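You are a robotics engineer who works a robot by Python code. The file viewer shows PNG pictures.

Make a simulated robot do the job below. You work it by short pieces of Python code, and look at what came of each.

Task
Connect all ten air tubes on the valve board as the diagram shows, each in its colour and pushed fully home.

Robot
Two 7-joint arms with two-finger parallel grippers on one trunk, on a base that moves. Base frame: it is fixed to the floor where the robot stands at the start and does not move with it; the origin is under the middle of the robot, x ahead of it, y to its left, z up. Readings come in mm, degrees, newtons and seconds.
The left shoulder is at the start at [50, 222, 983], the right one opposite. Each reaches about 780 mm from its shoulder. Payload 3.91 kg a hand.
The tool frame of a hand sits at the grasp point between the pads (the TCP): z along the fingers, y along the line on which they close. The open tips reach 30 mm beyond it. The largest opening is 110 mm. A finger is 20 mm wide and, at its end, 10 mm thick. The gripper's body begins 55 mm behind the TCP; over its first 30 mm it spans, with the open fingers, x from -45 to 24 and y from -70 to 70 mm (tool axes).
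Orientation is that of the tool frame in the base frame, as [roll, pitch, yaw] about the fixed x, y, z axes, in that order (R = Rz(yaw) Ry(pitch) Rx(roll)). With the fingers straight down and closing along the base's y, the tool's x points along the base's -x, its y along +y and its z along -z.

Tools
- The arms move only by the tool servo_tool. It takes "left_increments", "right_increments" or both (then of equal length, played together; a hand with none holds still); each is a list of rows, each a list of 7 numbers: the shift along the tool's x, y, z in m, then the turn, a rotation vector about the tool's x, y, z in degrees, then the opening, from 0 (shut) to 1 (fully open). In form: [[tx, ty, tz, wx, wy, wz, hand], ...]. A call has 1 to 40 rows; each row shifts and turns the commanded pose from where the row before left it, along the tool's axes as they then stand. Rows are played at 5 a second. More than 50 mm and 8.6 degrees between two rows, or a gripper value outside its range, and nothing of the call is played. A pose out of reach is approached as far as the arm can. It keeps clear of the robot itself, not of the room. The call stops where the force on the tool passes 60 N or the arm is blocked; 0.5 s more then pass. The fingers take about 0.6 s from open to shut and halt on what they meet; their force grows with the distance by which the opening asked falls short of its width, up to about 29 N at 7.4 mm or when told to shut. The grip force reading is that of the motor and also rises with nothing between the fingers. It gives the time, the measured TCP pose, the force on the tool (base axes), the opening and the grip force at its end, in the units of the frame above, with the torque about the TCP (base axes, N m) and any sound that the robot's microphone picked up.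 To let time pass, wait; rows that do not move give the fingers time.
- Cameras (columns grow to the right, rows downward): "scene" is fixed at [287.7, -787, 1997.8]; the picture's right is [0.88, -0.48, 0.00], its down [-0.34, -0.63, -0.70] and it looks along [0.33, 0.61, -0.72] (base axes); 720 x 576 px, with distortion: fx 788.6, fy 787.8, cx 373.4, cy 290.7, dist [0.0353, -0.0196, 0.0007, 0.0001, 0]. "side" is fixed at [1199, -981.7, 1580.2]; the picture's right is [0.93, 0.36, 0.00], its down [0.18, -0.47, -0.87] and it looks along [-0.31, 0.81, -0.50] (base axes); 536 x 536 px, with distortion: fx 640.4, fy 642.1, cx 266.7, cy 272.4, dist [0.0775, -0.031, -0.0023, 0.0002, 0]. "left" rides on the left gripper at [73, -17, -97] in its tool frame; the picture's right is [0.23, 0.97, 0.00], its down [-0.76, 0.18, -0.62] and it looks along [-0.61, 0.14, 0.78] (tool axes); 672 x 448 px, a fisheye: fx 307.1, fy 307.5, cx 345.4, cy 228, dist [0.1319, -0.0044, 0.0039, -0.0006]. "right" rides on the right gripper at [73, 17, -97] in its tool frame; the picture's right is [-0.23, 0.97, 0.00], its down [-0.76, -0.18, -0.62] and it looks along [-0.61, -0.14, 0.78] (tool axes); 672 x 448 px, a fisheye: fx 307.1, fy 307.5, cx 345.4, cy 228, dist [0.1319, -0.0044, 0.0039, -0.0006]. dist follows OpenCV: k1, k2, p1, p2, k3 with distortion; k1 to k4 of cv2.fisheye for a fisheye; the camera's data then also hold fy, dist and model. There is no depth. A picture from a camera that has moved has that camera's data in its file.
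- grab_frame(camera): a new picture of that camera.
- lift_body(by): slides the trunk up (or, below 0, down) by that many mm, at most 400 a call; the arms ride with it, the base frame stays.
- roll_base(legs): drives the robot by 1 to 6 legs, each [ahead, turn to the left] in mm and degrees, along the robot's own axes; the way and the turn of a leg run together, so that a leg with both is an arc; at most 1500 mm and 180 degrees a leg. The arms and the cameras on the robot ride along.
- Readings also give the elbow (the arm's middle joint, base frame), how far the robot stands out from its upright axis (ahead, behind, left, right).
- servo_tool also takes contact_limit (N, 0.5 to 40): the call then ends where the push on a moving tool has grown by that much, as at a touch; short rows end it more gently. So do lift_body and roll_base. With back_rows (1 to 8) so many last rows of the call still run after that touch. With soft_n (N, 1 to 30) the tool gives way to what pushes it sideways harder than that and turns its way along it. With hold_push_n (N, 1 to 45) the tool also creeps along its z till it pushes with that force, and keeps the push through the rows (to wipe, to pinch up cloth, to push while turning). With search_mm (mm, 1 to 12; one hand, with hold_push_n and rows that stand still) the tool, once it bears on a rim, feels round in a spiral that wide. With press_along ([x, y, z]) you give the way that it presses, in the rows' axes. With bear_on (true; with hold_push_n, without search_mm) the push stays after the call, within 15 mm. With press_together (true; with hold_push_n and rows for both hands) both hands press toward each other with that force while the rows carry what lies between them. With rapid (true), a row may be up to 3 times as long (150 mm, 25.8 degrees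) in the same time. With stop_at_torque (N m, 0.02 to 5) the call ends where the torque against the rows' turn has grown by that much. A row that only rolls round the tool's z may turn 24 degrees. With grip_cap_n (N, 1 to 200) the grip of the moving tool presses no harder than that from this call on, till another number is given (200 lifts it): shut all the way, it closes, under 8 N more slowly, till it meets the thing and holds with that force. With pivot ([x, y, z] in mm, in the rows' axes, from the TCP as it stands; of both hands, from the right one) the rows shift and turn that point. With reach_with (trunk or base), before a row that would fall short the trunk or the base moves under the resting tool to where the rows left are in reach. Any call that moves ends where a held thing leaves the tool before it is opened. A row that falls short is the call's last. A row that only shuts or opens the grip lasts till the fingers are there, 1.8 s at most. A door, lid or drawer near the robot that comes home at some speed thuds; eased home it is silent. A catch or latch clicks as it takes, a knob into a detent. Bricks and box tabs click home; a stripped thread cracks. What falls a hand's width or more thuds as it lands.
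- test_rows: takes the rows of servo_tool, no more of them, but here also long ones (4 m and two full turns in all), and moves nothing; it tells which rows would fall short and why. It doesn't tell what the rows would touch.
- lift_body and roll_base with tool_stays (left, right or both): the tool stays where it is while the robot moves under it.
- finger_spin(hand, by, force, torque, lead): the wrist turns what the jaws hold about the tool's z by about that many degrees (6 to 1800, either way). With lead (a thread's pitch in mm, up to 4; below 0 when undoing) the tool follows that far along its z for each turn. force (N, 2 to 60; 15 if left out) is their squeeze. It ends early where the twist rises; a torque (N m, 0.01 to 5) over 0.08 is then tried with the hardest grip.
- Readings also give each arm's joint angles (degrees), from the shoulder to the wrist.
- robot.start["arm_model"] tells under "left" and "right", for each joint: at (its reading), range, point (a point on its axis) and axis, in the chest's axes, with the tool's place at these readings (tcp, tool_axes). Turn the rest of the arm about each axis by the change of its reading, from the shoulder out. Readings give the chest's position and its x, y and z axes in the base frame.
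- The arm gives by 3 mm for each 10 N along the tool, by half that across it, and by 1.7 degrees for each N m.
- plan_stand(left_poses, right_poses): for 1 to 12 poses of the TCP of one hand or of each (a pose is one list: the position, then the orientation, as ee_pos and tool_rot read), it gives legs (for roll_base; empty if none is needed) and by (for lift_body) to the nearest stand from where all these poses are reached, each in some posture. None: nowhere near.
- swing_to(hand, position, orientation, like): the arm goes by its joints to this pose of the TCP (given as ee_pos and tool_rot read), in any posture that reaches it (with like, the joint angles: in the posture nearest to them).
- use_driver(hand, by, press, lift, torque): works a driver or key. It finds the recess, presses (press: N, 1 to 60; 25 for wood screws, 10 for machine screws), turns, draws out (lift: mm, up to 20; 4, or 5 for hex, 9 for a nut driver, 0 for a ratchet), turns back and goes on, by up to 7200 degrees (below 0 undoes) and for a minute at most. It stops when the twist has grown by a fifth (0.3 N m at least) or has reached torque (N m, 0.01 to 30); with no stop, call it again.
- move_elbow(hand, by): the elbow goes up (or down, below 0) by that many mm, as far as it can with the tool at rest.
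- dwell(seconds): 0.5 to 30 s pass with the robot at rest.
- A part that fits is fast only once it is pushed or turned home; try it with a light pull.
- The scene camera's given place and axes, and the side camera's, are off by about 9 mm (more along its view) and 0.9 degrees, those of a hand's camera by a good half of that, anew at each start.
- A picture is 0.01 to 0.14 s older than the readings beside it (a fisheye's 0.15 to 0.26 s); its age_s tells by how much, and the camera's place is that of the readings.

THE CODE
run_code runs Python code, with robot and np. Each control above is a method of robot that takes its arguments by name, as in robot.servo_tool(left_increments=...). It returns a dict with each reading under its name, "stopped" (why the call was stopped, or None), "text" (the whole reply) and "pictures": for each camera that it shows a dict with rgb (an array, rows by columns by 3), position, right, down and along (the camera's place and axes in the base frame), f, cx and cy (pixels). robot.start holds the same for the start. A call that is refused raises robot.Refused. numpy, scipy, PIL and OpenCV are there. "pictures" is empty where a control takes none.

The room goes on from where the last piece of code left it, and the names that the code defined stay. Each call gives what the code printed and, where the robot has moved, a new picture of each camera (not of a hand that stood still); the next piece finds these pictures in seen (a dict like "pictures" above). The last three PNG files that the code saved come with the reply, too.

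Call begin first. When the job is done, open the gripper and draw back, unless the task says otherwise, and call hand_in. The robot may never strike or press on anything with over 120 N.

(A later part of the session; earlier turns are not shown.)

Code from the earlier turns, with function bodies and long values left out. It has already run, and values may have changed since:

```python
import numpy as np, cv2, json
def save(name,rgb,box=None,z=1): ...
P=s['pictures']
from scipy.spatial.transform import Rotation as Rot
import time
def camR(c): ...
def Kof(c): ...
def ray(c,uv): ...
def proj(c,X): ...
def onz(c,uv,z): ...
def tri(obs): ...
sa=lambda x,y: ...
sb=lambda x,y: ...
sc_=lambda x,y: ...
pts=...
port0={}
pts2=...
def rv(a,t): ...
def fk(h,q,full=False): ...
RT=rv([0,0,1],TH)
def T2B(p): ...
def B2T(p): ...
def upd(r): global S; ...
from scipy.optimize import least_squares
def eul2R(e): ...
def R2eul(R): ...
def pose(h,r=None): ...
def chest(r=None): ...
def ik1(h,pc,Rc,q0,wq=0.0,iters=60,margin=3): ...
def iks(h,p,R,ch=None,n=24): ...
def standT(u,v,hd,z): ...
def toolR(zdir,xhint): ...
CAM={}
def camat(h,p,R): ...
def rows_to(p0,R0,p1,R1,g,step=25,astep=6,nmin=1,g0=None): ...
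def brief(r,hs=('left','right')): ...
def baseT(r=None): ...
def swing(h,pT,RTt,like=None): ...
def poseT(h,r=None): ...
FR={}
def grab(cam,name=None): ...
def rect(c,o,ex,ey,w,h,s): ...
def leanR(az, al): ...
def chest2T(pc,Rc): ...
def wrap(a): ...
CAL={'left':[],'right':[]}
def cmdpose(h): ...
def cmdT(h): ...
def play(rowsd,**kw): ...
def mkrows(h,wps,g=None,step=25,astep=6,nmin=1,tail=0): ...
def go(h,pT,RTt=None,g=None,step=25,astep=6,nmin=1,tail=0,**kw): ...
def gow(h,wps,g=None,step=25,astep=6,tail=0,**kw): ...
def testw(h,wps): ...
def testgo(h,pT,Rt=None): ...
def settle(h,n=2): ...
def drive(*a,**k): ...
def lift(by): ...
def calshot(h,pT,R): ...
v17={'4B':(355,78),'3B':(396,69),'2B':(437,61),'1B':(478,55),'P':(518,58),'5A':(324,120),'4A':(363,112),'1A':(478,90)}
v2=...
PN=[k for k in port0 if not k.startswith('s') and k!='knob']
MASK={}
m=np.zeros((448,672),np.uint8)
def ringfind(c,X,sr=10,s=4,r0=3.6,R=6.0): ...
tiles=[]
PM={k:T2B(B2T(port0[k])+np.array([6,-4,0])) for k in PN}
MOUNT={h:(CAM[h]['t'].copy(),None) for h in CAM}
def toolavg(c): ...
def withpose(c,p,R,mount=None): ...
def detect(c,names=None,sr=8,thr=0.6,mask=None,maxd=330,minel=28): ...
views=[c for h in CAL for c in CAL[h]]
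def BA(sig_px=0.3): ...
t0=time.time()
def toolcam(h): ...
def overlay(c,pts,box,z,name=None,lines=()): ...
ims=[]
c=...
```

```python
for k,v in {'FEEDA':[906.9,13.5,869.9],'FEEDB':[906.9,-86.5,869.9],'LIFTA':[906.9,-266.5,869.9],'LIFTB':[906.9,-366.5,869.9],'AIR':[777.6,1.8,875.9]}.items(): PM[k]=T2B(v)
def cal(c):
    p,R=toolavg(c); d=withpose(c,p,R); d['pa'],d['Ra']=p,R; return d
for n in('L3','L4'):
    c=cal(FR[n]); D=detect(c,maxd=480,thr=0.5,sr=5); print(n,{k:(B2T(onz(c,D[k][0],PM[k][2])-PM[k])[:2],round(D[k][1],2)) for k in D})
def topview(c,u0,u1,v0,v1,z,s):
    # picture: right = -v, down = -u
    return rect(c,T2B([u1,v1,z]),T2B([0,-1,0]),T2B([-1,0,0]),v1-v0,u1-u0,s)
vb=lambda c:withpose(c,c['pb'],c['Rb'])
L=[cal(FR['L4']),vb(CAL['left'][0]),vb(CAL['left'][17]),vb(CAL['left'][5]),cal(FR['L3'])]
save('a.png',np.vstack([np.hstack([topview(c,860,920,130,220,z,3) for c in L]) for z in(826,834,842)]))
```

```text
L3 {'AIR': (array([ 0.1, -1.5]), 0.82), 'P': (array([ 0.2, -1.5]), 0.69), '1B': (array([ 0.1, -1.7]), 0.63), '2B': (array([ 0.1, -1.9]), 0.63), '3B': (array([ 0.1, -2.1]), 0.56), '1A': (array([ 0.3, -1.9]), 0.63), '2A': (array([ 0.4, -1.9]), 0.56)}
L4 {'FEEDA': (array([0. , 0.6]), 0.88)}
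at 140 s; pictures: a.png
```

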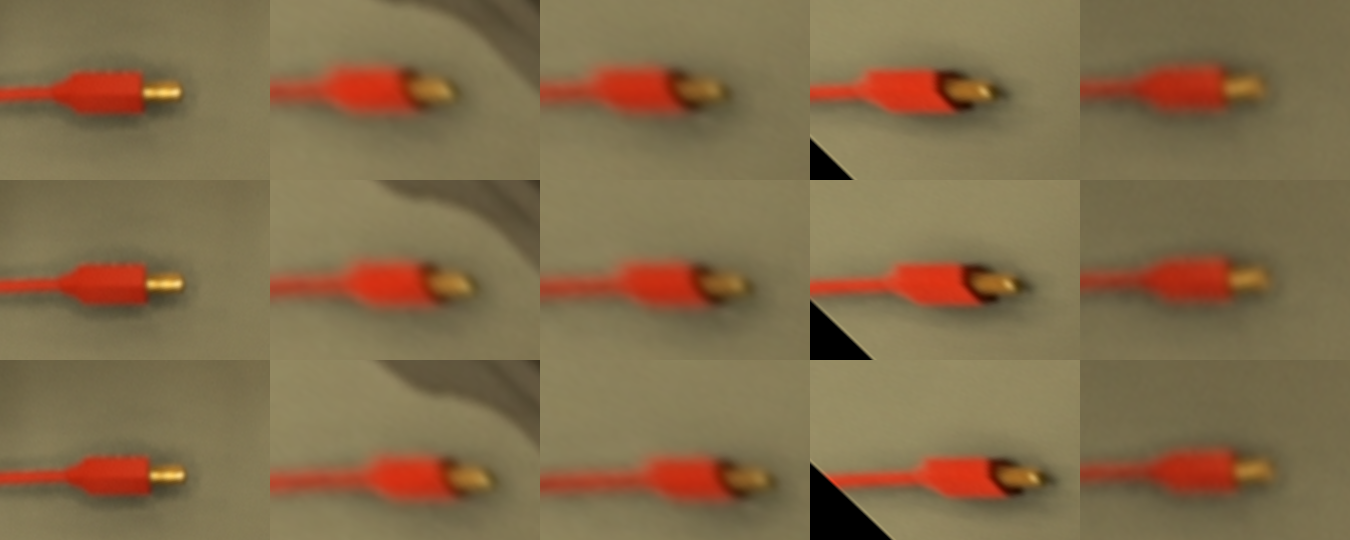

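```python
FIX={}
for cam,f,ii in(('scene',sa,0),('side',sb,1)):
    c0=P[cam]; X=np.array([PM[k] for k in PN]); U=np.array([f(*pts[k][ii]) for k in PN])
    def mk(x):
        d=dict(c0); M=Rot.from_rotvec(np.radians(x[3:])).as_matrix()@camR(c0); d.update(position=c0['position']+x[:3],right=M[:,0],down=M[:,1],along=M[:,2]); return d
    so=least_squares(lambda x:np.r_[((proj(mk(x),X)-U)/0.4).ravel(),x/np.array([9,9,9,.9,.9,.9])],np.zeros(6))
    FIX[cam]={k:v for k,v in mk(so.x).items() if k in('position','right','down','along')}; print(cam,so.x,np.abs(so.fun[:-6]).mean()*0.4)
def fixed(c,cam):
    d=dict(c); d.update(FIX[cam]); d['cam']=cam; return d
s0,d0=fixed(P['scene'],'scene'),fixed(P['side'],'side')
E0={}
for k,(a,b) in pts2.items():
    X,e=tri([(s0,sc_(*a)),(d0,sb(*b))]); E0[k]=B2T(X); print(k,B2T(X),np.round(e,1))
for k in('s1','s2','s3','s4','knob'):
    a,b=pts[k]; X,e=tri([(s0,sa(*a)),(d0,sb(*b))]); print(k,B2T(X),np.round(e,1))
for k,a,b in[('r4',(595,322),(922,950)),('r4b',(441,212),(861,580)),('y2',(572,295),(945,875)),('y2b',(426,192),(881,536)),('b4',(640,331),(1024,1047)),('b4b',(480,219),(935,634))]:
    X,e=tri([(s0,a),(d0,sb(*b))]); E0[k]=B2T(X); print(k,B2T(X),np.round(e,1))
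print('wall',B2T(onz(s0,(400,152),823)),B2T(onz(s0,(715,365),823)),'edge',B2T(onz(s0,(300,385),823)),'rightend',B2T(onz(s0,(718,540),823)))
def pickR(az,al):
    # plug points toward azimuth az, hand comes from the hose side, al degrees above level
    a=np.radians(az); t=np.radians(al); d=np.array([np.cos(a),np.sin(a),0])
    return toolR(d*np.cos(t)+np.array([0,0,-np.sin(t)]),[0,0,1])
for st in[(290,150,0,1150),(290,150,-30,1150),(290,190,0,1100),(290,60,0,1150)]:
    ch=standT(*st); out=[]
    for k in('y1','b1','r1','r2','b2','r3'):
        so=iks('left',T2B(E0[k]+[0,15,15]),RT@pickR(-90,38),ch,n=10); out.append((k,round(so[0][0]) if so else None))
    print(st,out)
```

```text
scene [ 2.3  0.2 -4.8 -0.8 -0.5  1.1] 0.18840660119657643
side [-2.5 -6.9  0.8 -0.1 -0.4 -0.2] 0.14371636174651456
topnear [ 990.9  268.5 1087. ] [0.5 0.5]
topfar [ 967.4  688.  1084.9] [0.6 0.6]
basenearfront [948.9 265.2 824.3] [0.9 0.9]
basenearback [1137.2  273.4  827.6] [0.3 0.3]
basefarfront [925.4 680.5 825.8] [0.4 0.4]
y1 [680.1 220.5 829.8] [2.1 2.1]
y1b [680.  652.8 828.4] [0.4 0.4]
b1 [753.1 244.8 828.7] [0.7 0.7]
b1b [740.1 674.7 829.4] [0.8 0.8]
b2 [720.4 424.8 829.4] [0.7 0.7]
b2b [801.4 844.6 831.4] [0.9 0.9]
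r1 [805.9 300.2 830.4] [0.8 0.8]
r1b [813.7 733.4 828.8] [0.9 0.9]
r2 [890.9 184.9 827.1] [0.9 0.9]
r2b [890.5 617.2 828.6] [1.2 1.2]
r3 [861.6 556.9 830.1] [0.1 0.1]
r3b [859.4 986.4 827.9] [1.2 1.2]
b3 [694.3 789.2 827.9] [1.7 1.7]
s1 [633.7  80.3 837.5] [1.2 1.2]
s2 [929.7  80.  837.5] [1.2 1.2]
s3 [ 929.5 -455.7  836.9] [0. 0.]
s4 [ 634.  -454.7  835.6] [0.4 0.4]
knob [777.8  40.  898. ] [0.3 0.3]
r4 [1115.1 -355.6  829.6] [1.9 1.9]
r4b [1115.6   77.   829.4] [0.4 0.4]
y2 [1138.1 -279.8  828.1] [0.3 0.3]
y2b [1136.9  148.3  831.1] [0. 0.]
b4 [1161.7 -428.   830.2] [1.1 1.1]
b4b [1163.2    1.6  831.1] [0.1 0.1]
wall [1202.7  308.6  823. ] [1203.8 -568.6  823. ] edge [580.1 -97.7 823. ] rightend [ 896.  -765.7  823. ]
(290, 150, 0, 1150) [('y1', 9), ('b1', 58), ('r1', 44), ('r2', 19), ('b2', 51), ('r3', None)]
(290, 150, -30, 1150) [('y1', 20), ('b1', 35), ('r1', 43), ('r2', 66), ('b2', 36), ('r3', None)]
(290, 190, 0, 1100) [('y1', 34), ('b1', 52), ('r1', 51), ('r2', 32), ('b2', 49), ('r3', None)]
(290, 60, 0, 1150) [('y1', 43), ('b1', 58), ('r1', 44), ('r2', None), ('b2', 13), ('r3', None)]
at 140 s; pictures: none, as the robot has not moved
```

```python
print('sign',B2T(onz(d0,(30,145),823)),B2T(onz(d0,(150,148),823)))
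def home(hs=('left','right'),z=-90):
    d={}
    for h in hs:
        s_=1 if h=='left' else -1
        pT,Rt=chest2T([440,230*s_,z],leanR(180,35)); d[h]=mkrows(h,[(pT,Rt)],step=35,astep=7)
    return play(d)
r=home(); r=drive(285,185,0); brief(r)
print(testgo('left',[680,290,950],pickR(-90,38)))
for m,q,el in iks('left',T2B([680,235,845]),RT@pickR(-90,38),standT(*baseT(),1130),n=30)[:10]: print(round(m),q,B2T(el))
```

```text
sign [-154.8  809.6  823. ] [260.4 846.6 823. ]
drive [[0.0, 88.0], [413.0, 0.0], [0.0, -91.0]] -> [289.5 186.2  -0.4] None
t=151.9 stopped=None
 l T[ 728.7  414.8 1134.4] rot[ 179.7   34.9 -166.5] F[ 0.6 -0.1 -0.7] w=109.9 gf=0.1 q[ 95  64 -80 129  69 -85  64]
 r T[ 725.9  -44.2 1135.1] rot[-179.7   34.8 -166. ] F[-0.  -0.6 -0.3] w=110.1 gf=0.1 q[ 90  62 -74 129  68 -88  64]
 stops so far: 1
every row is in reach
37 [  73.7   48.6 -102.6  107.4  117.2  -29.1  120.9] [ 544.1  617.  1066.4]
37 [ 25.4  35.2 -38.8 107.4  82.4 -67.4 129.7] [463.6 568.7 910.6]
37 [ 46.5  47.1 -68.2 107.4  96.8 -47.  129.8] [504.3 612.4 986.7]
37 [  73.7   48.6 -102.6  107.4  -62.8   29.1  -59. ] [ 544.1  617.1 1066.4]
37 [ 57.4  49.1 -82.2 107.4 -76.2  39.4 -52.2] [ 520.9  618.7 1019.4]
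37 [  72.    48.9 -100.5  107.4  -64.5   30.1  -58. ] [ 541.7  617.8 1061.5]
37 [  22.8   32.4  -34.6  107.4 -100.    71.   -50.9] [457.  556.9 899. ]
37 [ 27.7  37.5 -42.4 107.4 -95.6  64.4 -49.9] [469.  577.5 920.6]
37 [ 37.1  43.7 -55.8 107.4 -89.   54.7 -49.5] [488.1 600.5 956. ]
37 [ 26.2  36.1 -40.1 107.4 -96.9  66.3 -50.2] [465.4 572.1 914.1]
at 152 s; pictures: scene, right, left, side
```

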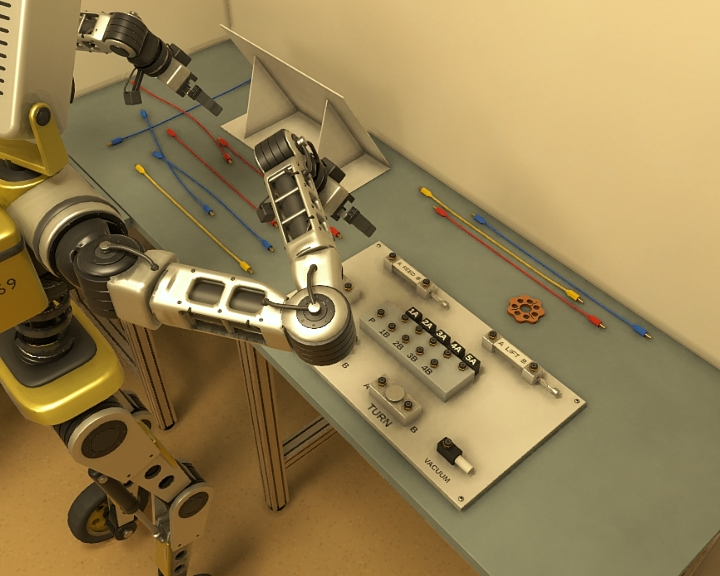

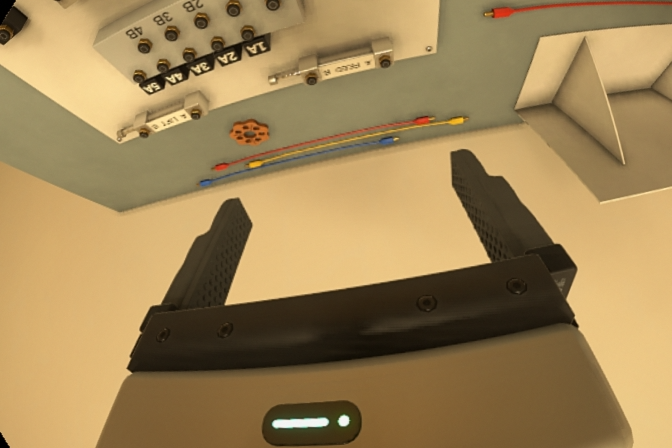

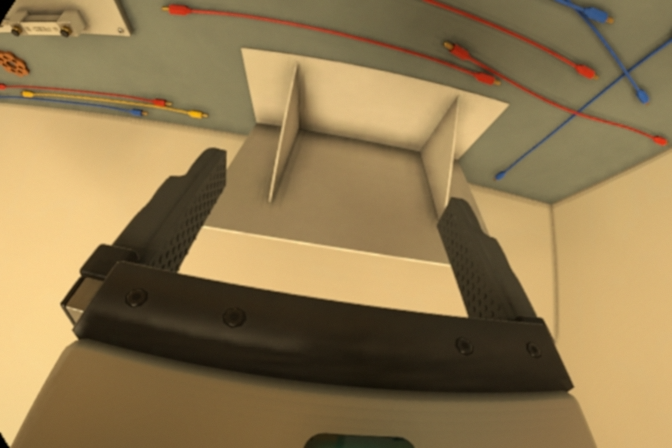

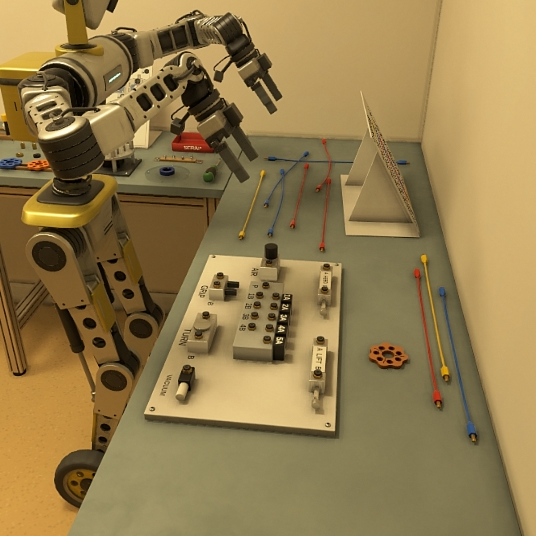

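```python
ZT=823.0
def pickpose(face,az,al,h=1.0,back=13):
    # face: (u,v) of the sleeve's front face; lower finger corner h above the table
    R=pickR(az,al); d=np.array([np.cos(np.radians(az)),np.sin(np.radians(az)),0])
    corner=np.array([face[0],face[1],ZT+h])-back*d
    return corner-R@np.array([-10,0,30.]),R
r=lift(-70)
p,R=pickpose((680,209),-90,38,h=40)
r=gow('left',[(p+[0,30,120],R),(p,R)],g=0.4,tail=3); brief(r,['left'])
c=cal(grab('left','pk'))
def gridview(c,uc,vc,z,w=90,h=60,s=8,name=None):
    im=topview(c,uc-h/2,uc+h/2,vc-w/2,vc+w/2,z,s).copy()
    for v in np.arange(np.ceil((vc-w/2)/10)*10,vc+w/2,10):
        x=int((vc+w/2-v)*s); cv2.line(im,(x,0),(x,8),(255,255,255),1); cv2.putText(im,'%d'%v,(x-14,22),0,0.4,(255,255,255),1)
        for u in np.arange(np.ceil((uc-h/2)/10)*10,uc+h/2,10): cv2.circle(im,(x,int((uc+h/2-u)*s)),1,(0,255,255),-1)
    for u in np.arange(np.ceil((uc-h/2)/10)*10,uc+h/2,10):
        y=int((uc+h/2-u)*s); cv2.line(im,(0,y),(8,y),(255,255,255),1); cv2.putText(im,'%d'%u,(10,y+4),0,0.4,(255,255,255),1)
    if name: save(name,im)
    return im
gridview(c,680,220,829.4,name='a.png');
```

```text
t=159.1 stopped=None
 l T[679.9 239.  890. ] rot[-180.   -52.   -76.1] F[-0.9 -0.4 -0.5] w=44.1 gf=0.0 q[ 61  51 -82 110 106 -41 130]
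 left joints allow a turn about the tool's z of: [300.0, -80.0] | stops so far: 1
at 159 s; pictures: scene, right, left, side, a.png
```

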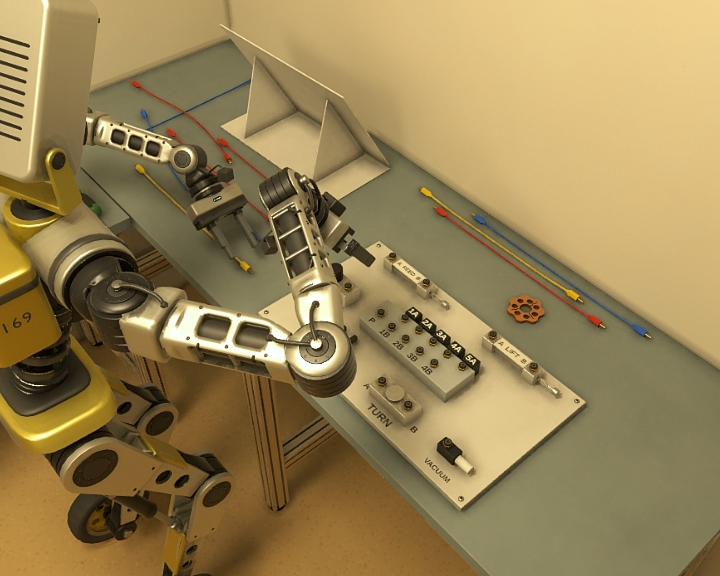

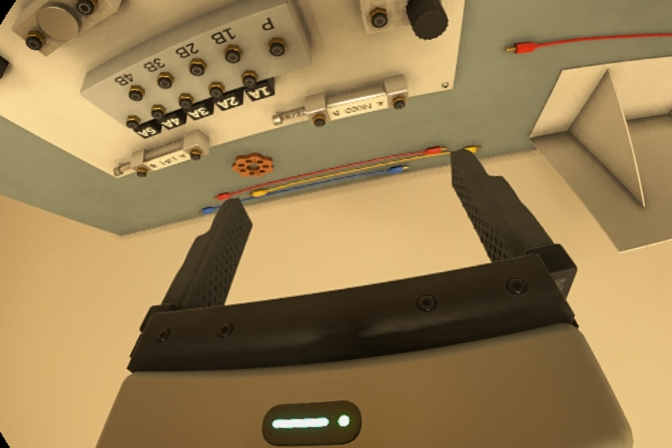

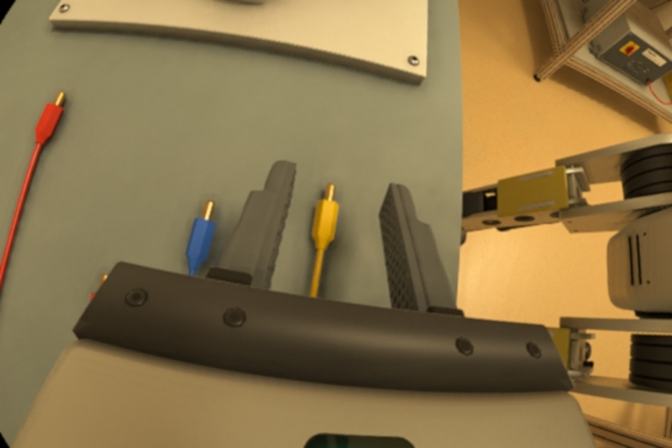

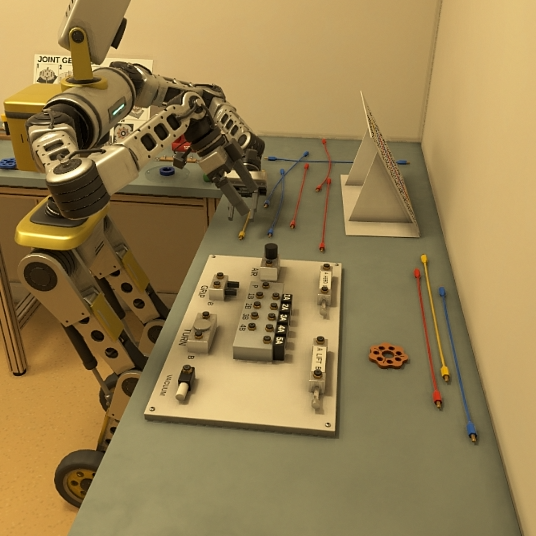

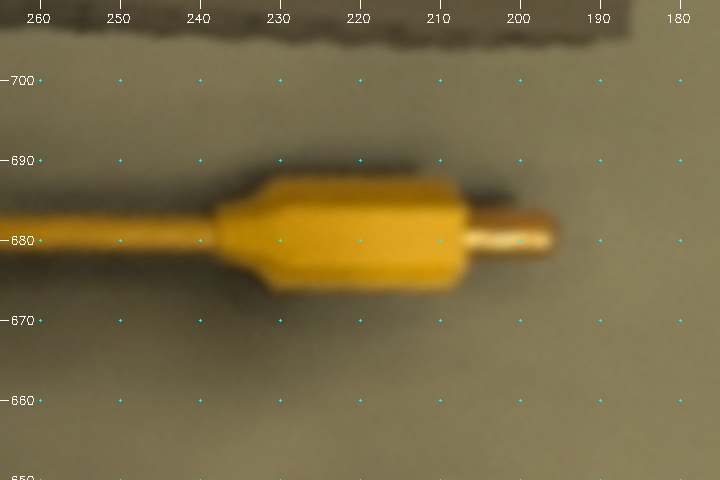

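```python
p,R=pickpose((680.8,208),-90,38,h=8)
r=go('left',p,R,g=0.3,tail=2); brief(r,['left'])
p,R=pickpose((680.8,208),-90,38,h=-4)
r=go('left',p,R,step=1.0,contact_limit=3); brief(r,['left'])
pp,RR=poseT('left'); print('corner',pp+RR@np.array([-10,0,30]))
r=settle('left',3); brief(r,['left']); pp,RR=poseT('left'); print('corner',pp+RR@np.array([-10,0,30]))
c=cal(grab('left','pk2')); gridview(c,680,220,829.1,name='a.png');
```

```text
t=160.0 stopped=None
 l T[681.8 238.7 858.1] rot[179.9 -52.  -76.1] F[ 0.3  0.  -0.3] w=33.2 gf=0.0 q[ 57  49 -83 106 106 -40 125]
 left joints allow a turn about the tool's z of: [300.0, -50.0] | stops so far: 1
t=162.7 stopped=None
 l T[681.9 240.7 846.6] rot[-180.   -52.   -76.1] F[ 0.2 -0.9  1. ] w=33.0 gf=0.0 q[ 56  48 -83 104 106 -39 123]
 left joints allow a turn about the tool's z of: [290.0, -90.0] | stops so far: 1
corner [681.9 223.2 820.3]
t=163.4 stopped=None
 l T[681.8 240.7 846.6] rot[-180.   -52.   -76.1] F[-0.2 -1.   0.9] w=33.0 gf=0.0 q[ 56  48 -83 104 106 -39 123]
 left joints allow a turn about the tool's z of: [290.0, -90.0] | stops so far: 1
corner [681.8 223.2 820.3]
at 163 s; pictures: scene, left, side, a.png
```

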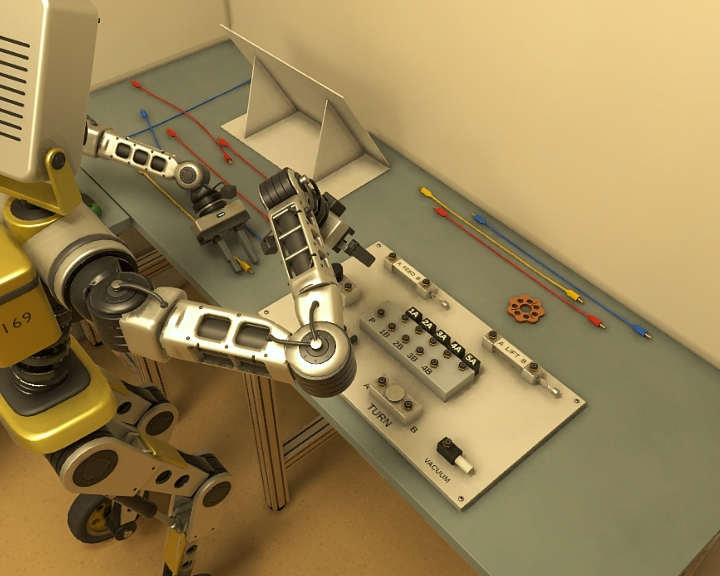

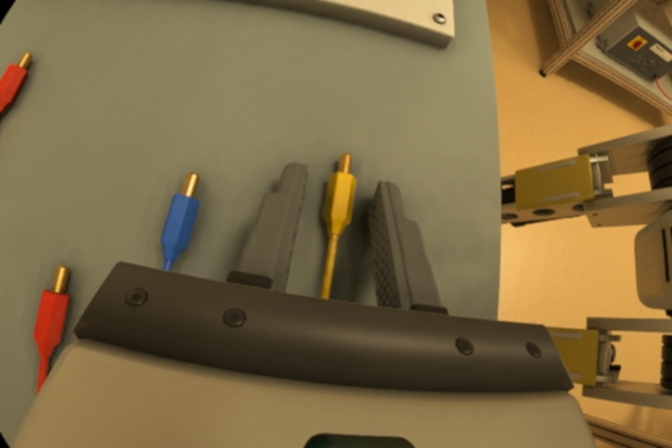

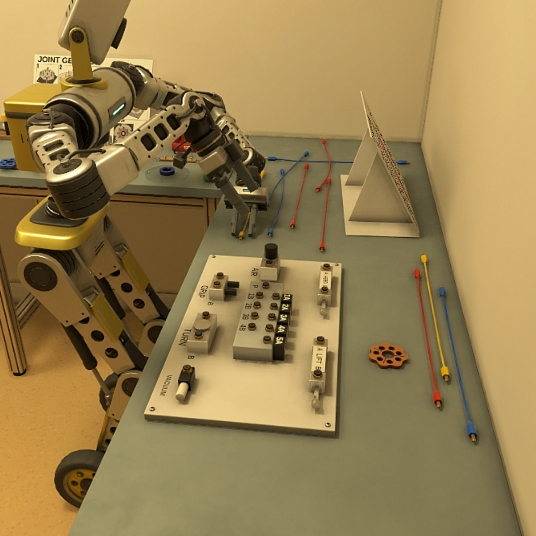

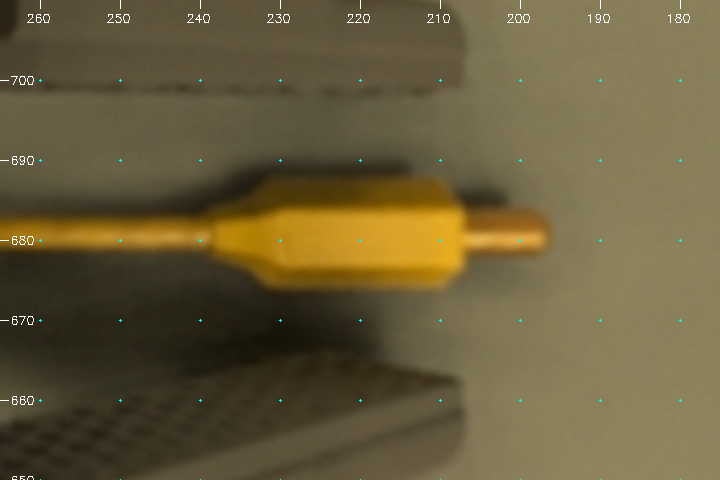

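```python
def fmean(h,sec=0.6):
    r=upd(robot.dwell(seconds=sec)); return B2T(r[h+'_mean force'])
print(fmean('left'))
p,R=cmdT('left')
for i in range(6):
    p=p+[0,0,-0.7]; r=go('left',p,R); F=fmean('left'); print(p+R@np.array([-10,0,30]),poseT('left')[0]+R@np.array([-10,0,30]),F)
    if F[2]>3: break
```

```text
[-0.  -0.6  0.5]
[680.8 221.  818.3] [681.8 223.3 820.2] [-0.6  0.   2.8]
[680.8 221.  817.6] [681.8 223.3 820.2] [-0.3  0.   2.5]
[680.8 221.  816.9] [681.8 223.3 820.2] [-2.1  2.1  5.4]
at 167 s; pictures: scene, side
```

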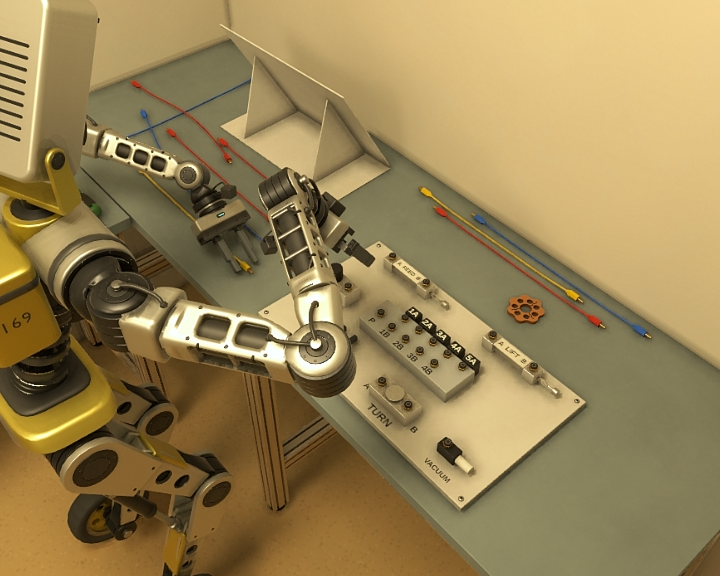

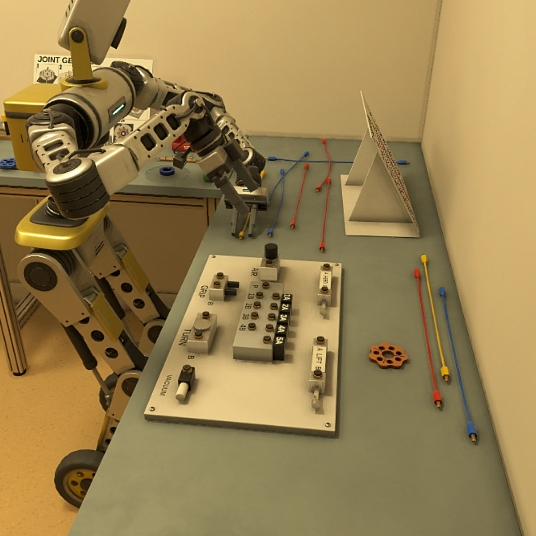

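```python
ZT=820.0
p,R=pickpose((680.8,208),-90,38,h=0.7)
r=go('left',p,R,tail=3); print(fmean('left'),poseT('left')[0]+R@np.array([-10,0,30]))
c3=cal(grab('left','pk3'))
Ls=[cal(FR['pk']),cal(FR['pk2']),c3,cal(FR['L4']),vb(CAL['left'][17])]
save('a.png',np.hstack([np.vstack([gridview(c,753,245,z,w=70,h=36,s=6) for c in Ls]) for z in(823,826,829)]))
r=go('left',p,R,g=0.0,tail=6); brief(r,['left'])
c=cal(grab('left','pk4')); gridview(c,680,220,826,name='b.png');
```

```text
[ 0.  -0.1  0.2] [681.3 222.4 820.8]
t=170.1 stopped=None
 l T[681.3 239.9 847.1] rot[180.  -52.  -76.3] F[ 0.  -0.7  0.8] w=12.6 gf=29.1 q[ 56  48 -83 104 106 -39 123]
 left joints allow a turn about the tool's z of: [290.0, -90.0] | stops so far: 1
at 170 s; pictures: scene, left, side, a.png, b.png
```

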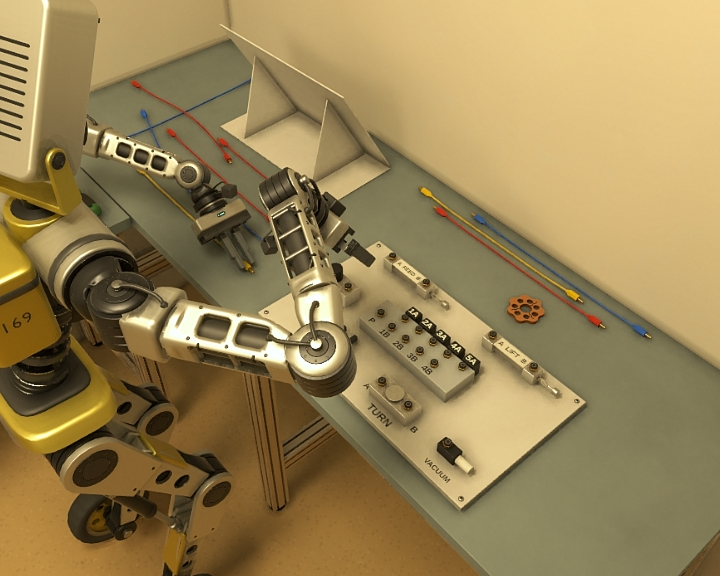

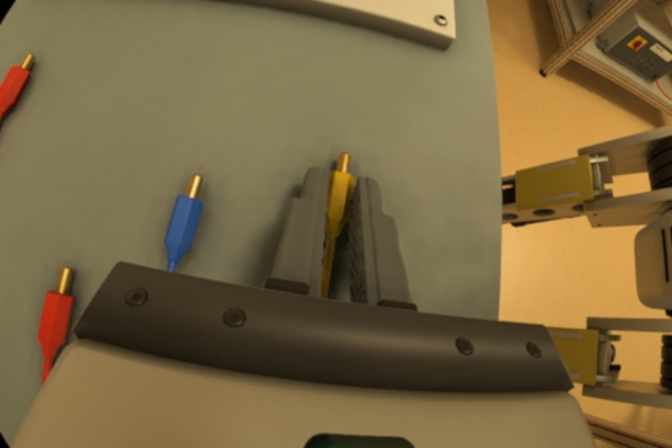

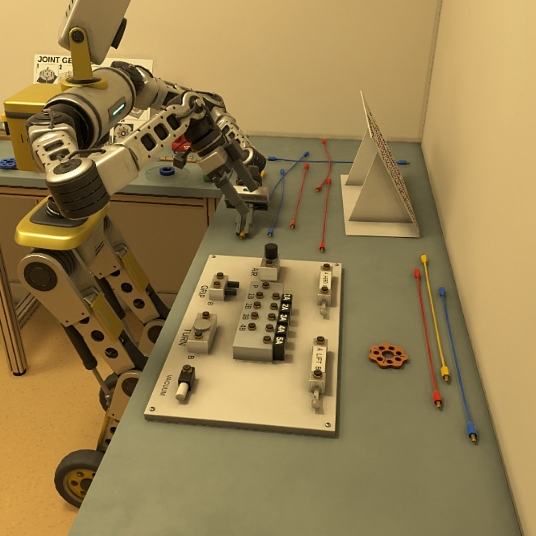

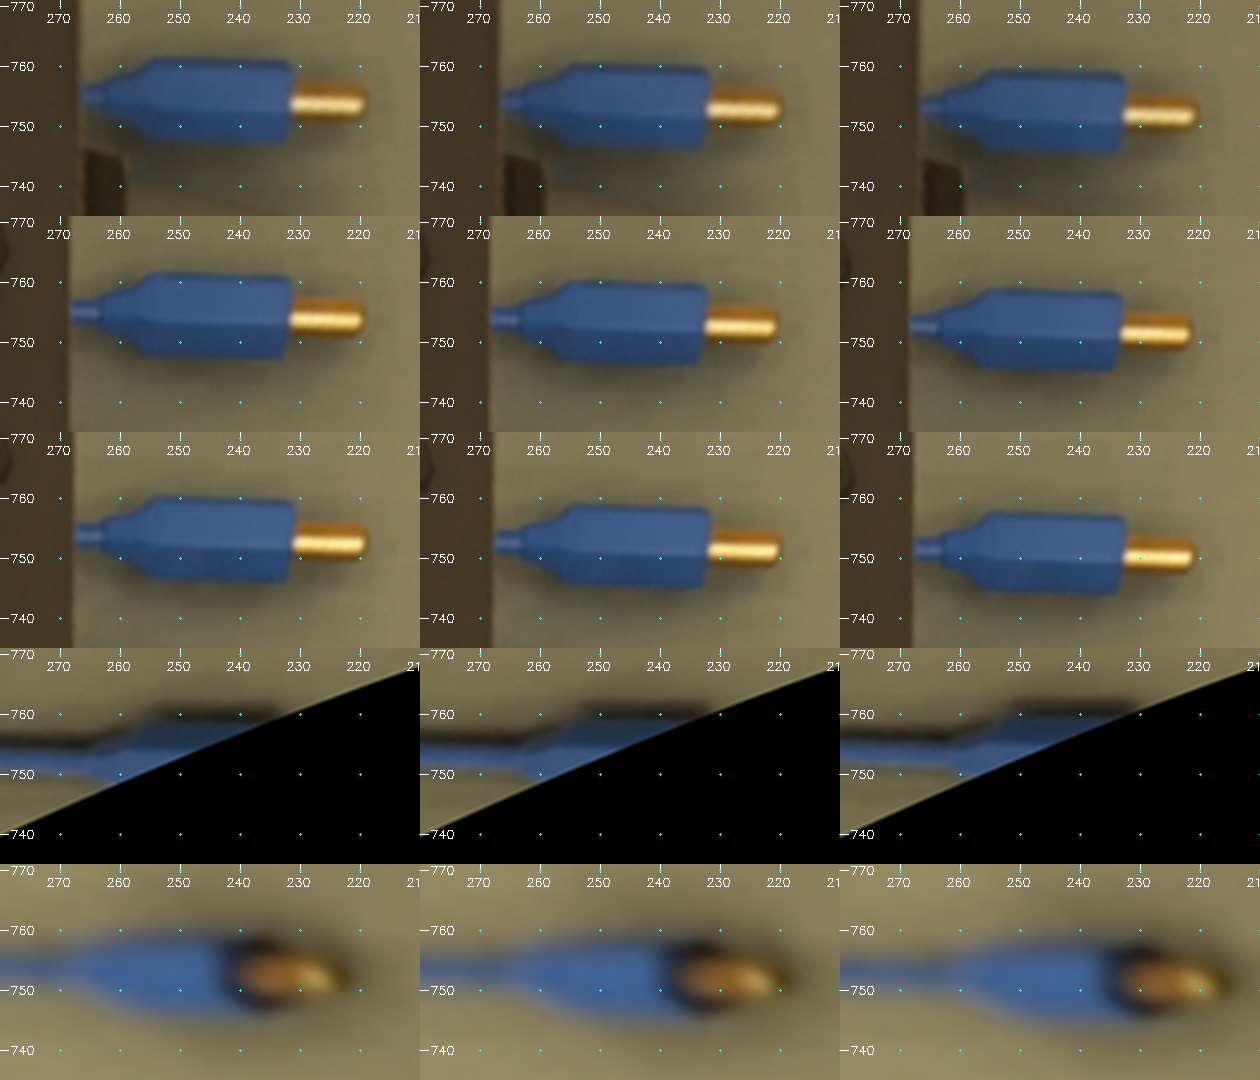

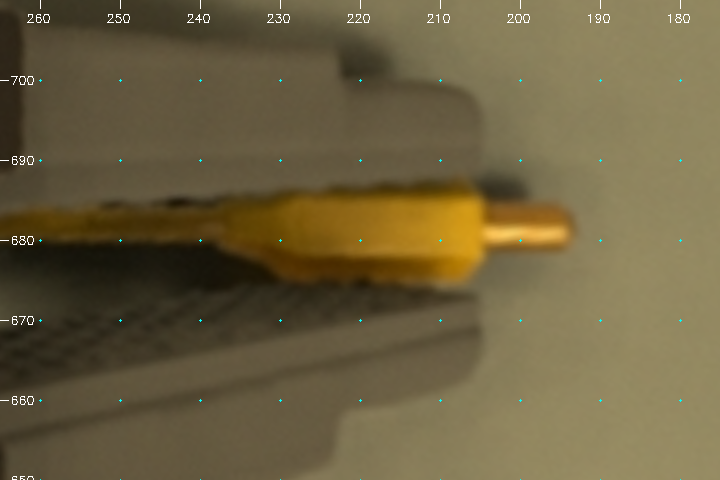

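```python
p,R=cmdT('left')
r=gow('left',[(p+[0,0,30],R),([680,300,1050],R)],step=20,tail=3); brief(r,['left'])
a=robot.grab_frame(camera='side')['pictures']['side']
r=gow('left',[([690,330,1300],R)],step=20,tail=5); brief(r,['left'])
b=robot.grab_frame(camera='side')['pictures']['side']
save('a.png',np.hstack([a['rgb'][:300,130:400],b['rgb'][:300,130:400]]),None,2.4)
```

```text
t=173.2 stopped=None
 l T[ 680.7  302.2 1051. ] rot[180.  -52.  -76.3] F[-0.6  0.6 -1. ] w=12.6 gf=28.5 q[ 74  62 -68 116 121 -60 135]
 left joints allow a turn about the tool's z of: [310.0, -40.0] | stops so far: 1
t=176.9 stopped=None
 l T[ 690.3  334.4 1298.6] rot[180.  -52.  -76.3] F[0.  0.9 0.6] w=12.6 gf=28.9 q[106  50 -60  88 136 -90 150]
 left joints allow a turn about the tool's z of: [330.0, -30.0] | stops so far: 1
at 178 s; pictures: scene, left, side, a.png
```

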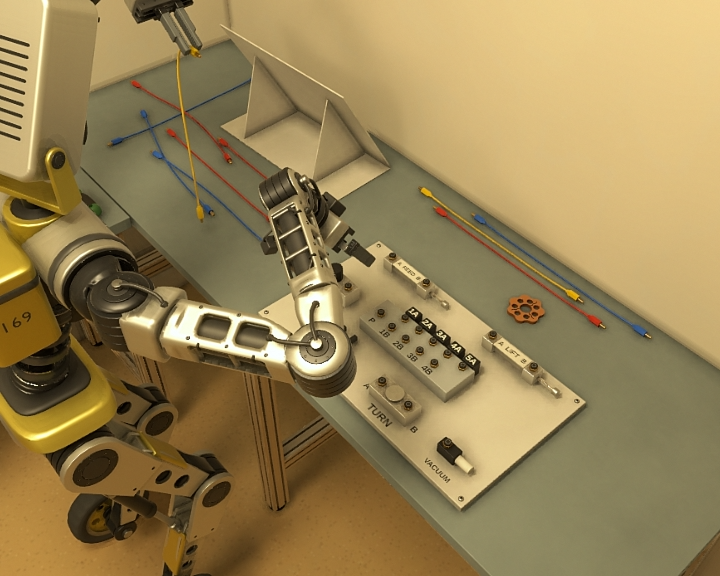

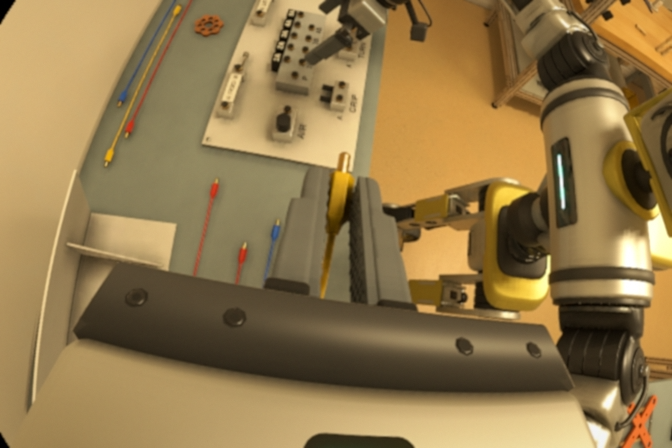

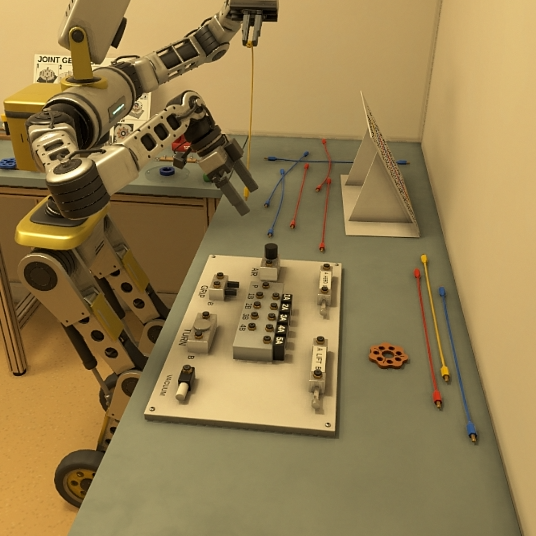

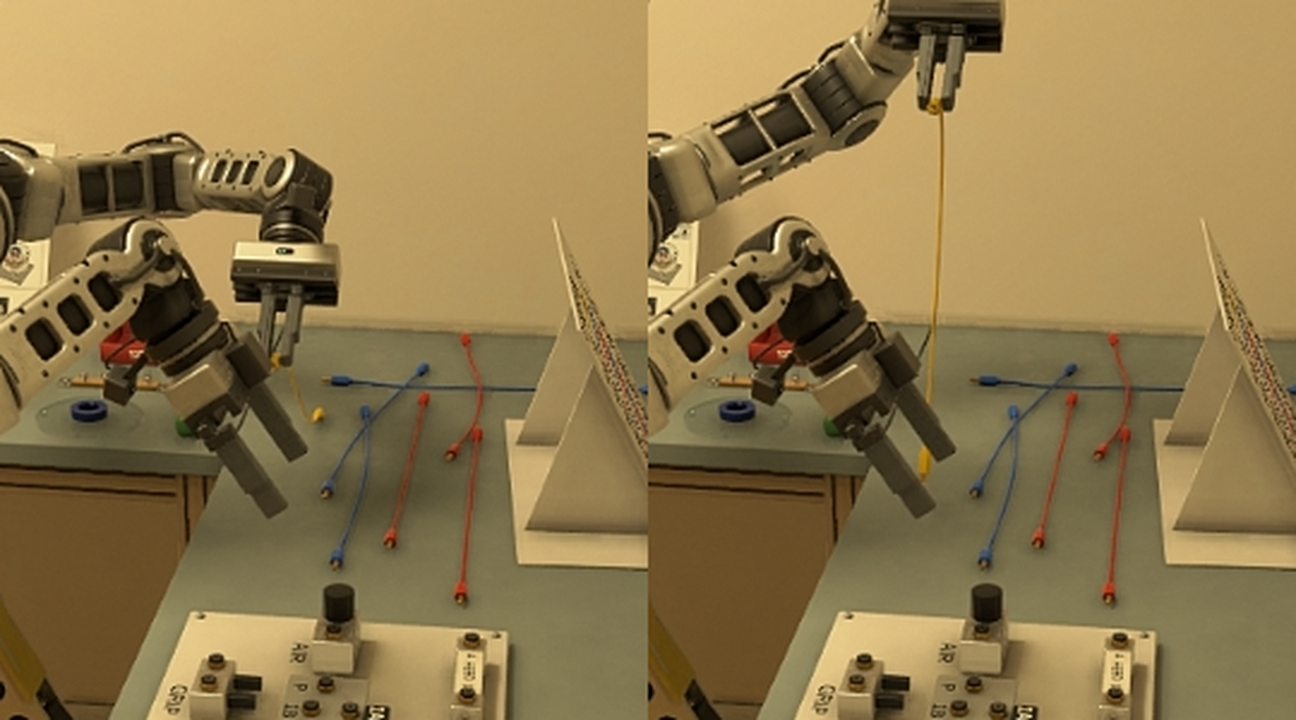

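```python
s1,d1=fixed(seen['scene'],'scene'),fixed(seen['side'],'side')
X,e=tri([(s1,(200,212)),(d1,(245.5,191))]); print(B2T(X),e,cmdT('left')[0])
r=lift(60); print(r['trunk travel left (down, up)'])
pT,Rt=chest2T([420,60,150],pickR(-90,38))
print(testgo('left',pT,Rt))
r=go('left',pT,Rt,step=15); brief(r)
r=drive(285,-190,0); brief(r)
```

```text
[670.5 361.1 890.1] [0.7079611963208104, 0.7079611963203978] [ 690.  330. 1300.]
[-453.0, 29.0]
every row is in reach
t=184.0 stopped=None
 l T[ 707.2  241.6 1361.1] rot[-179.9  -51.9  -76.1] F[-0.  -0.2 -0.5] w=12.6 gf=29.3 q[108  37 -62  86 130 -82 155]
 r T[ 726.2  -44.8 1125.1] rot[-179.6   34.7 -165.9] F[0.8 0.1 0.7] w=110.1 gf=0.1 q[ 90  62 -74 129  68 -88  64]
 left joints allow a turn about the tool's z of: [340.0, -20.0] | stops so far: 1
drive [[0.0, -90.0], [376.0, 0.0], [0.0, 91.0]] -> [ 279.6 -189.9   -0.8] None
t=201.9 stopped=None
 l T[ 702.2 -135.8 1361.6] rot[179.9 -52.2 -76.4] F[-0.2 -0.1 -0.2] w=12.6 gf=29.2 q[109  37 -64  86 131 -81 155]
 r T[ 718.2 -421.9 1127.4] rot[-179.6   34.8 -166.7] F[ 0.1 -0.2 -0.3] w=110.1 gf=0.0 q[ 90  62 -74 128  68 -88  64]
 stops so far: 1
at 202 s; pictures: scene, right, left, side
```

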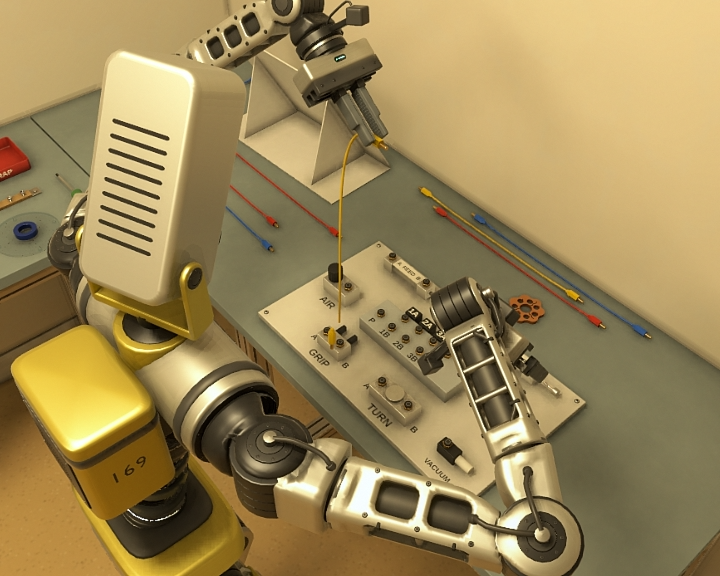

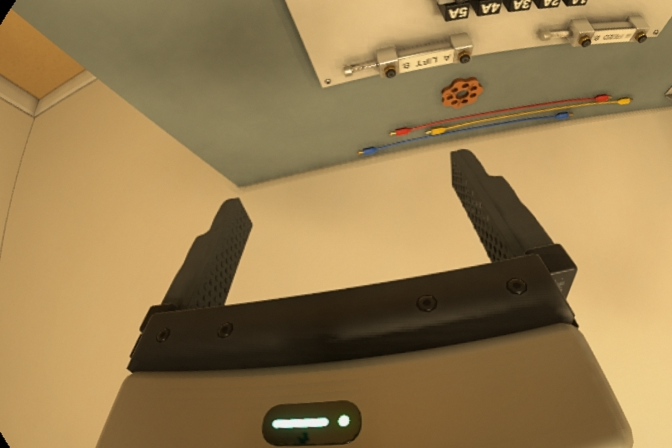

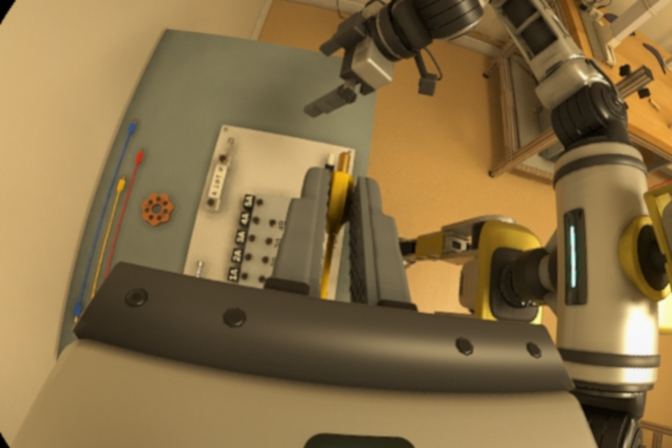

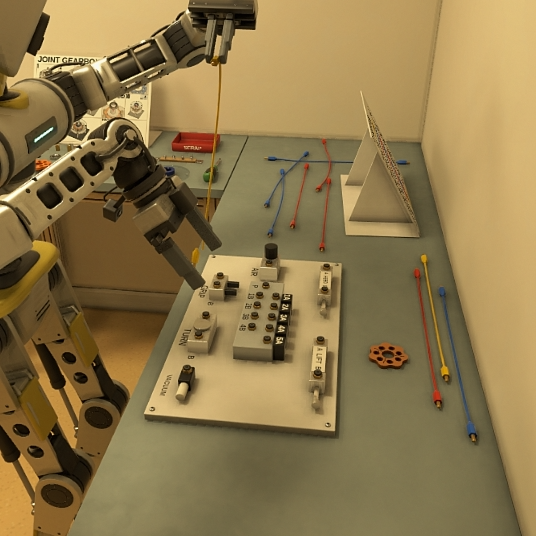

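```python
def colmask(rgb,col):
    hsv=cv2.cvtColor(np.ascontiguousarray(rgb),cv2.COLOR_RGB2HSV_FULL).astype(float); H=hsv[...,0]*360/256; Sa=hsv[...,1]/255; V=hsv[...,2]
    if col=='red': return ((H<18)|(H>340))&(Sa>0.6)&(V>50)
    if col=='blue': return (H>185)&(H<240)&(Sa>0.25)&(V>30)
    return (H>33)&(H<54)&(Sa>0.8)&(V>70)
ims=[]
for i in range(12):
    r=robot.dwell(seconds=0.5 if i<8 else 3); c=robot.grab_frame(camera='scene')['pictures']['scene']; ims.append(c['rgb'][290:380,310:400]); 
    m=colmask(c['rgb'],'yellow')[320:380,300:420]; print(r['time'],np.argwhere(m).mean(0),m.sum())
save('a.png',np.vstack([np.hstack(ims[:6]),np.hstack(ims[6:])]),None,2)
```

```text
207.2 [ 9.  55.2] 34
208.8 [17.4 68.6] 17
210.3 [15.4 70.4] 16
211.1 [16.8 76.2] 16
211.6 [17.2 69.1] 15
212.1 [16.5 73.2] 17
212.6 [16.9 72.1] 16
213.1 [17.4 68.6] 17
216.1 [16.2 71.2] 16
219.1 [16.5 73.2] 17
222.1 [15.5 73.3] 15
225.1 [17.8 67.2] 16
at 225 s; pictures: scene, side, a.png
```

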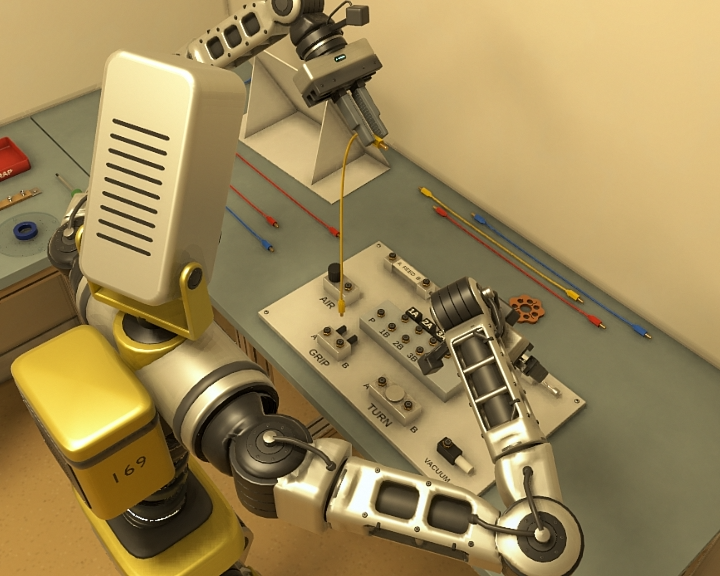

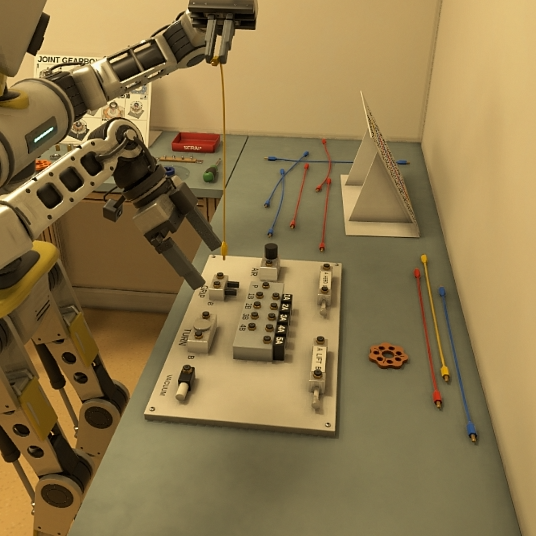

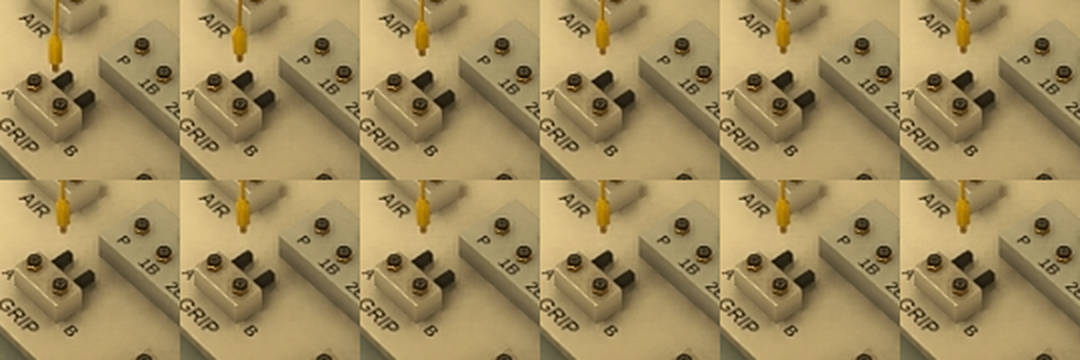

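```python
s1,d1=fixed(seen['scene'],'scene'),fixed(seen['side'],'side')
X,e=tri([(s1,(342,304)),(d1,(224,248))]); print(B2T(X),e,cmdT('left')[0],B2T(X)-cmdT('left')[0])
p,R=cmdT('left'); hang=B2T(X)+[0,0,50]
r=go('left',p+[0,0,50],R,step=8); brief(r,['left'])
def viewpose(h,X,az,al,fwd=0,up=0):
    R=leanR(az,al); d=np.array([np.cos(np.radians(az)),np.sin(np.radians(az)),0])
    return np.array(X)+d*fwd+[0,0,up]-R@np.array([0,0,24.]),R
V=[]
for az in(-150,-95):
    p,R=viewpose('right',hang,az,32,fwd=40,up=20)
    print(testgo('right',p,R))
    r=go('right',p,R,g=0.6,tail=3); upd(robot.dwell(seconds=3)); V.append(cal(grab('right'))); brief(r,['right'])
def crop(c,X,half=45,z=5):
    uv=proj(c,T2B(X)); x0=int(np.clip(uv[0]-half,0,c['rgb'].shape[1]-2*half)); y0=int(np.clip(uv[1]-half,0,c['rgb'].shape[0]-2*half))
    return (x0,y0,x0+2*half,y0+2*half)
save('a.png',np.hstack([overlay(c,[proj(c,T2B(hang))],crop(c,hang,60),5) for c in V]))
```

```text
[693.5 -84.3 951.4] [0.14823413460340673, 0.14823413460344076] [ 702.2 -135.8 1361.6] [  -8.7   51.5 -410.2]
t=226.9 stopped=None
 l T[ 702.4 -135.9 1411.2] rot[179.9 -52.2 -76.4] F[-0.8 -0.4 -0.3] w=12.6 gf=29.1 q[114  32 -62  76 132 -87 155]
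 left joints allow a turn about the tool's z of: [340.0, -20.0] | stops so far: 1
every row is in reach
t=230.4 stopped=None
 r T[ 647.  -110.4 1041.1] rot[ 179.8   31.9 -136.2] F[ 0.3  0.2 -0.4] w=66.3 gf=0.0 q[ 82   9 -87 117  53 -88  76]
 right joints allow a turn about the tool's z of: [130.0, -270.0] | stops so far: 1
every row is in reach
t=236.1 stopped=None
 r T[ 687.6 -136.2 1038.6] rot[179.6  32.  -81.4] F[0.1 0.2 1.1] w=66.3 gf=0.1 q[ 81  23 -82 104  86 -64  -7]
 right joints allow a turn about the tool's z of: [180.0, -160.0] | stops so far: 1
at 239 s; pictures: scene, right, left, side, a.png
```

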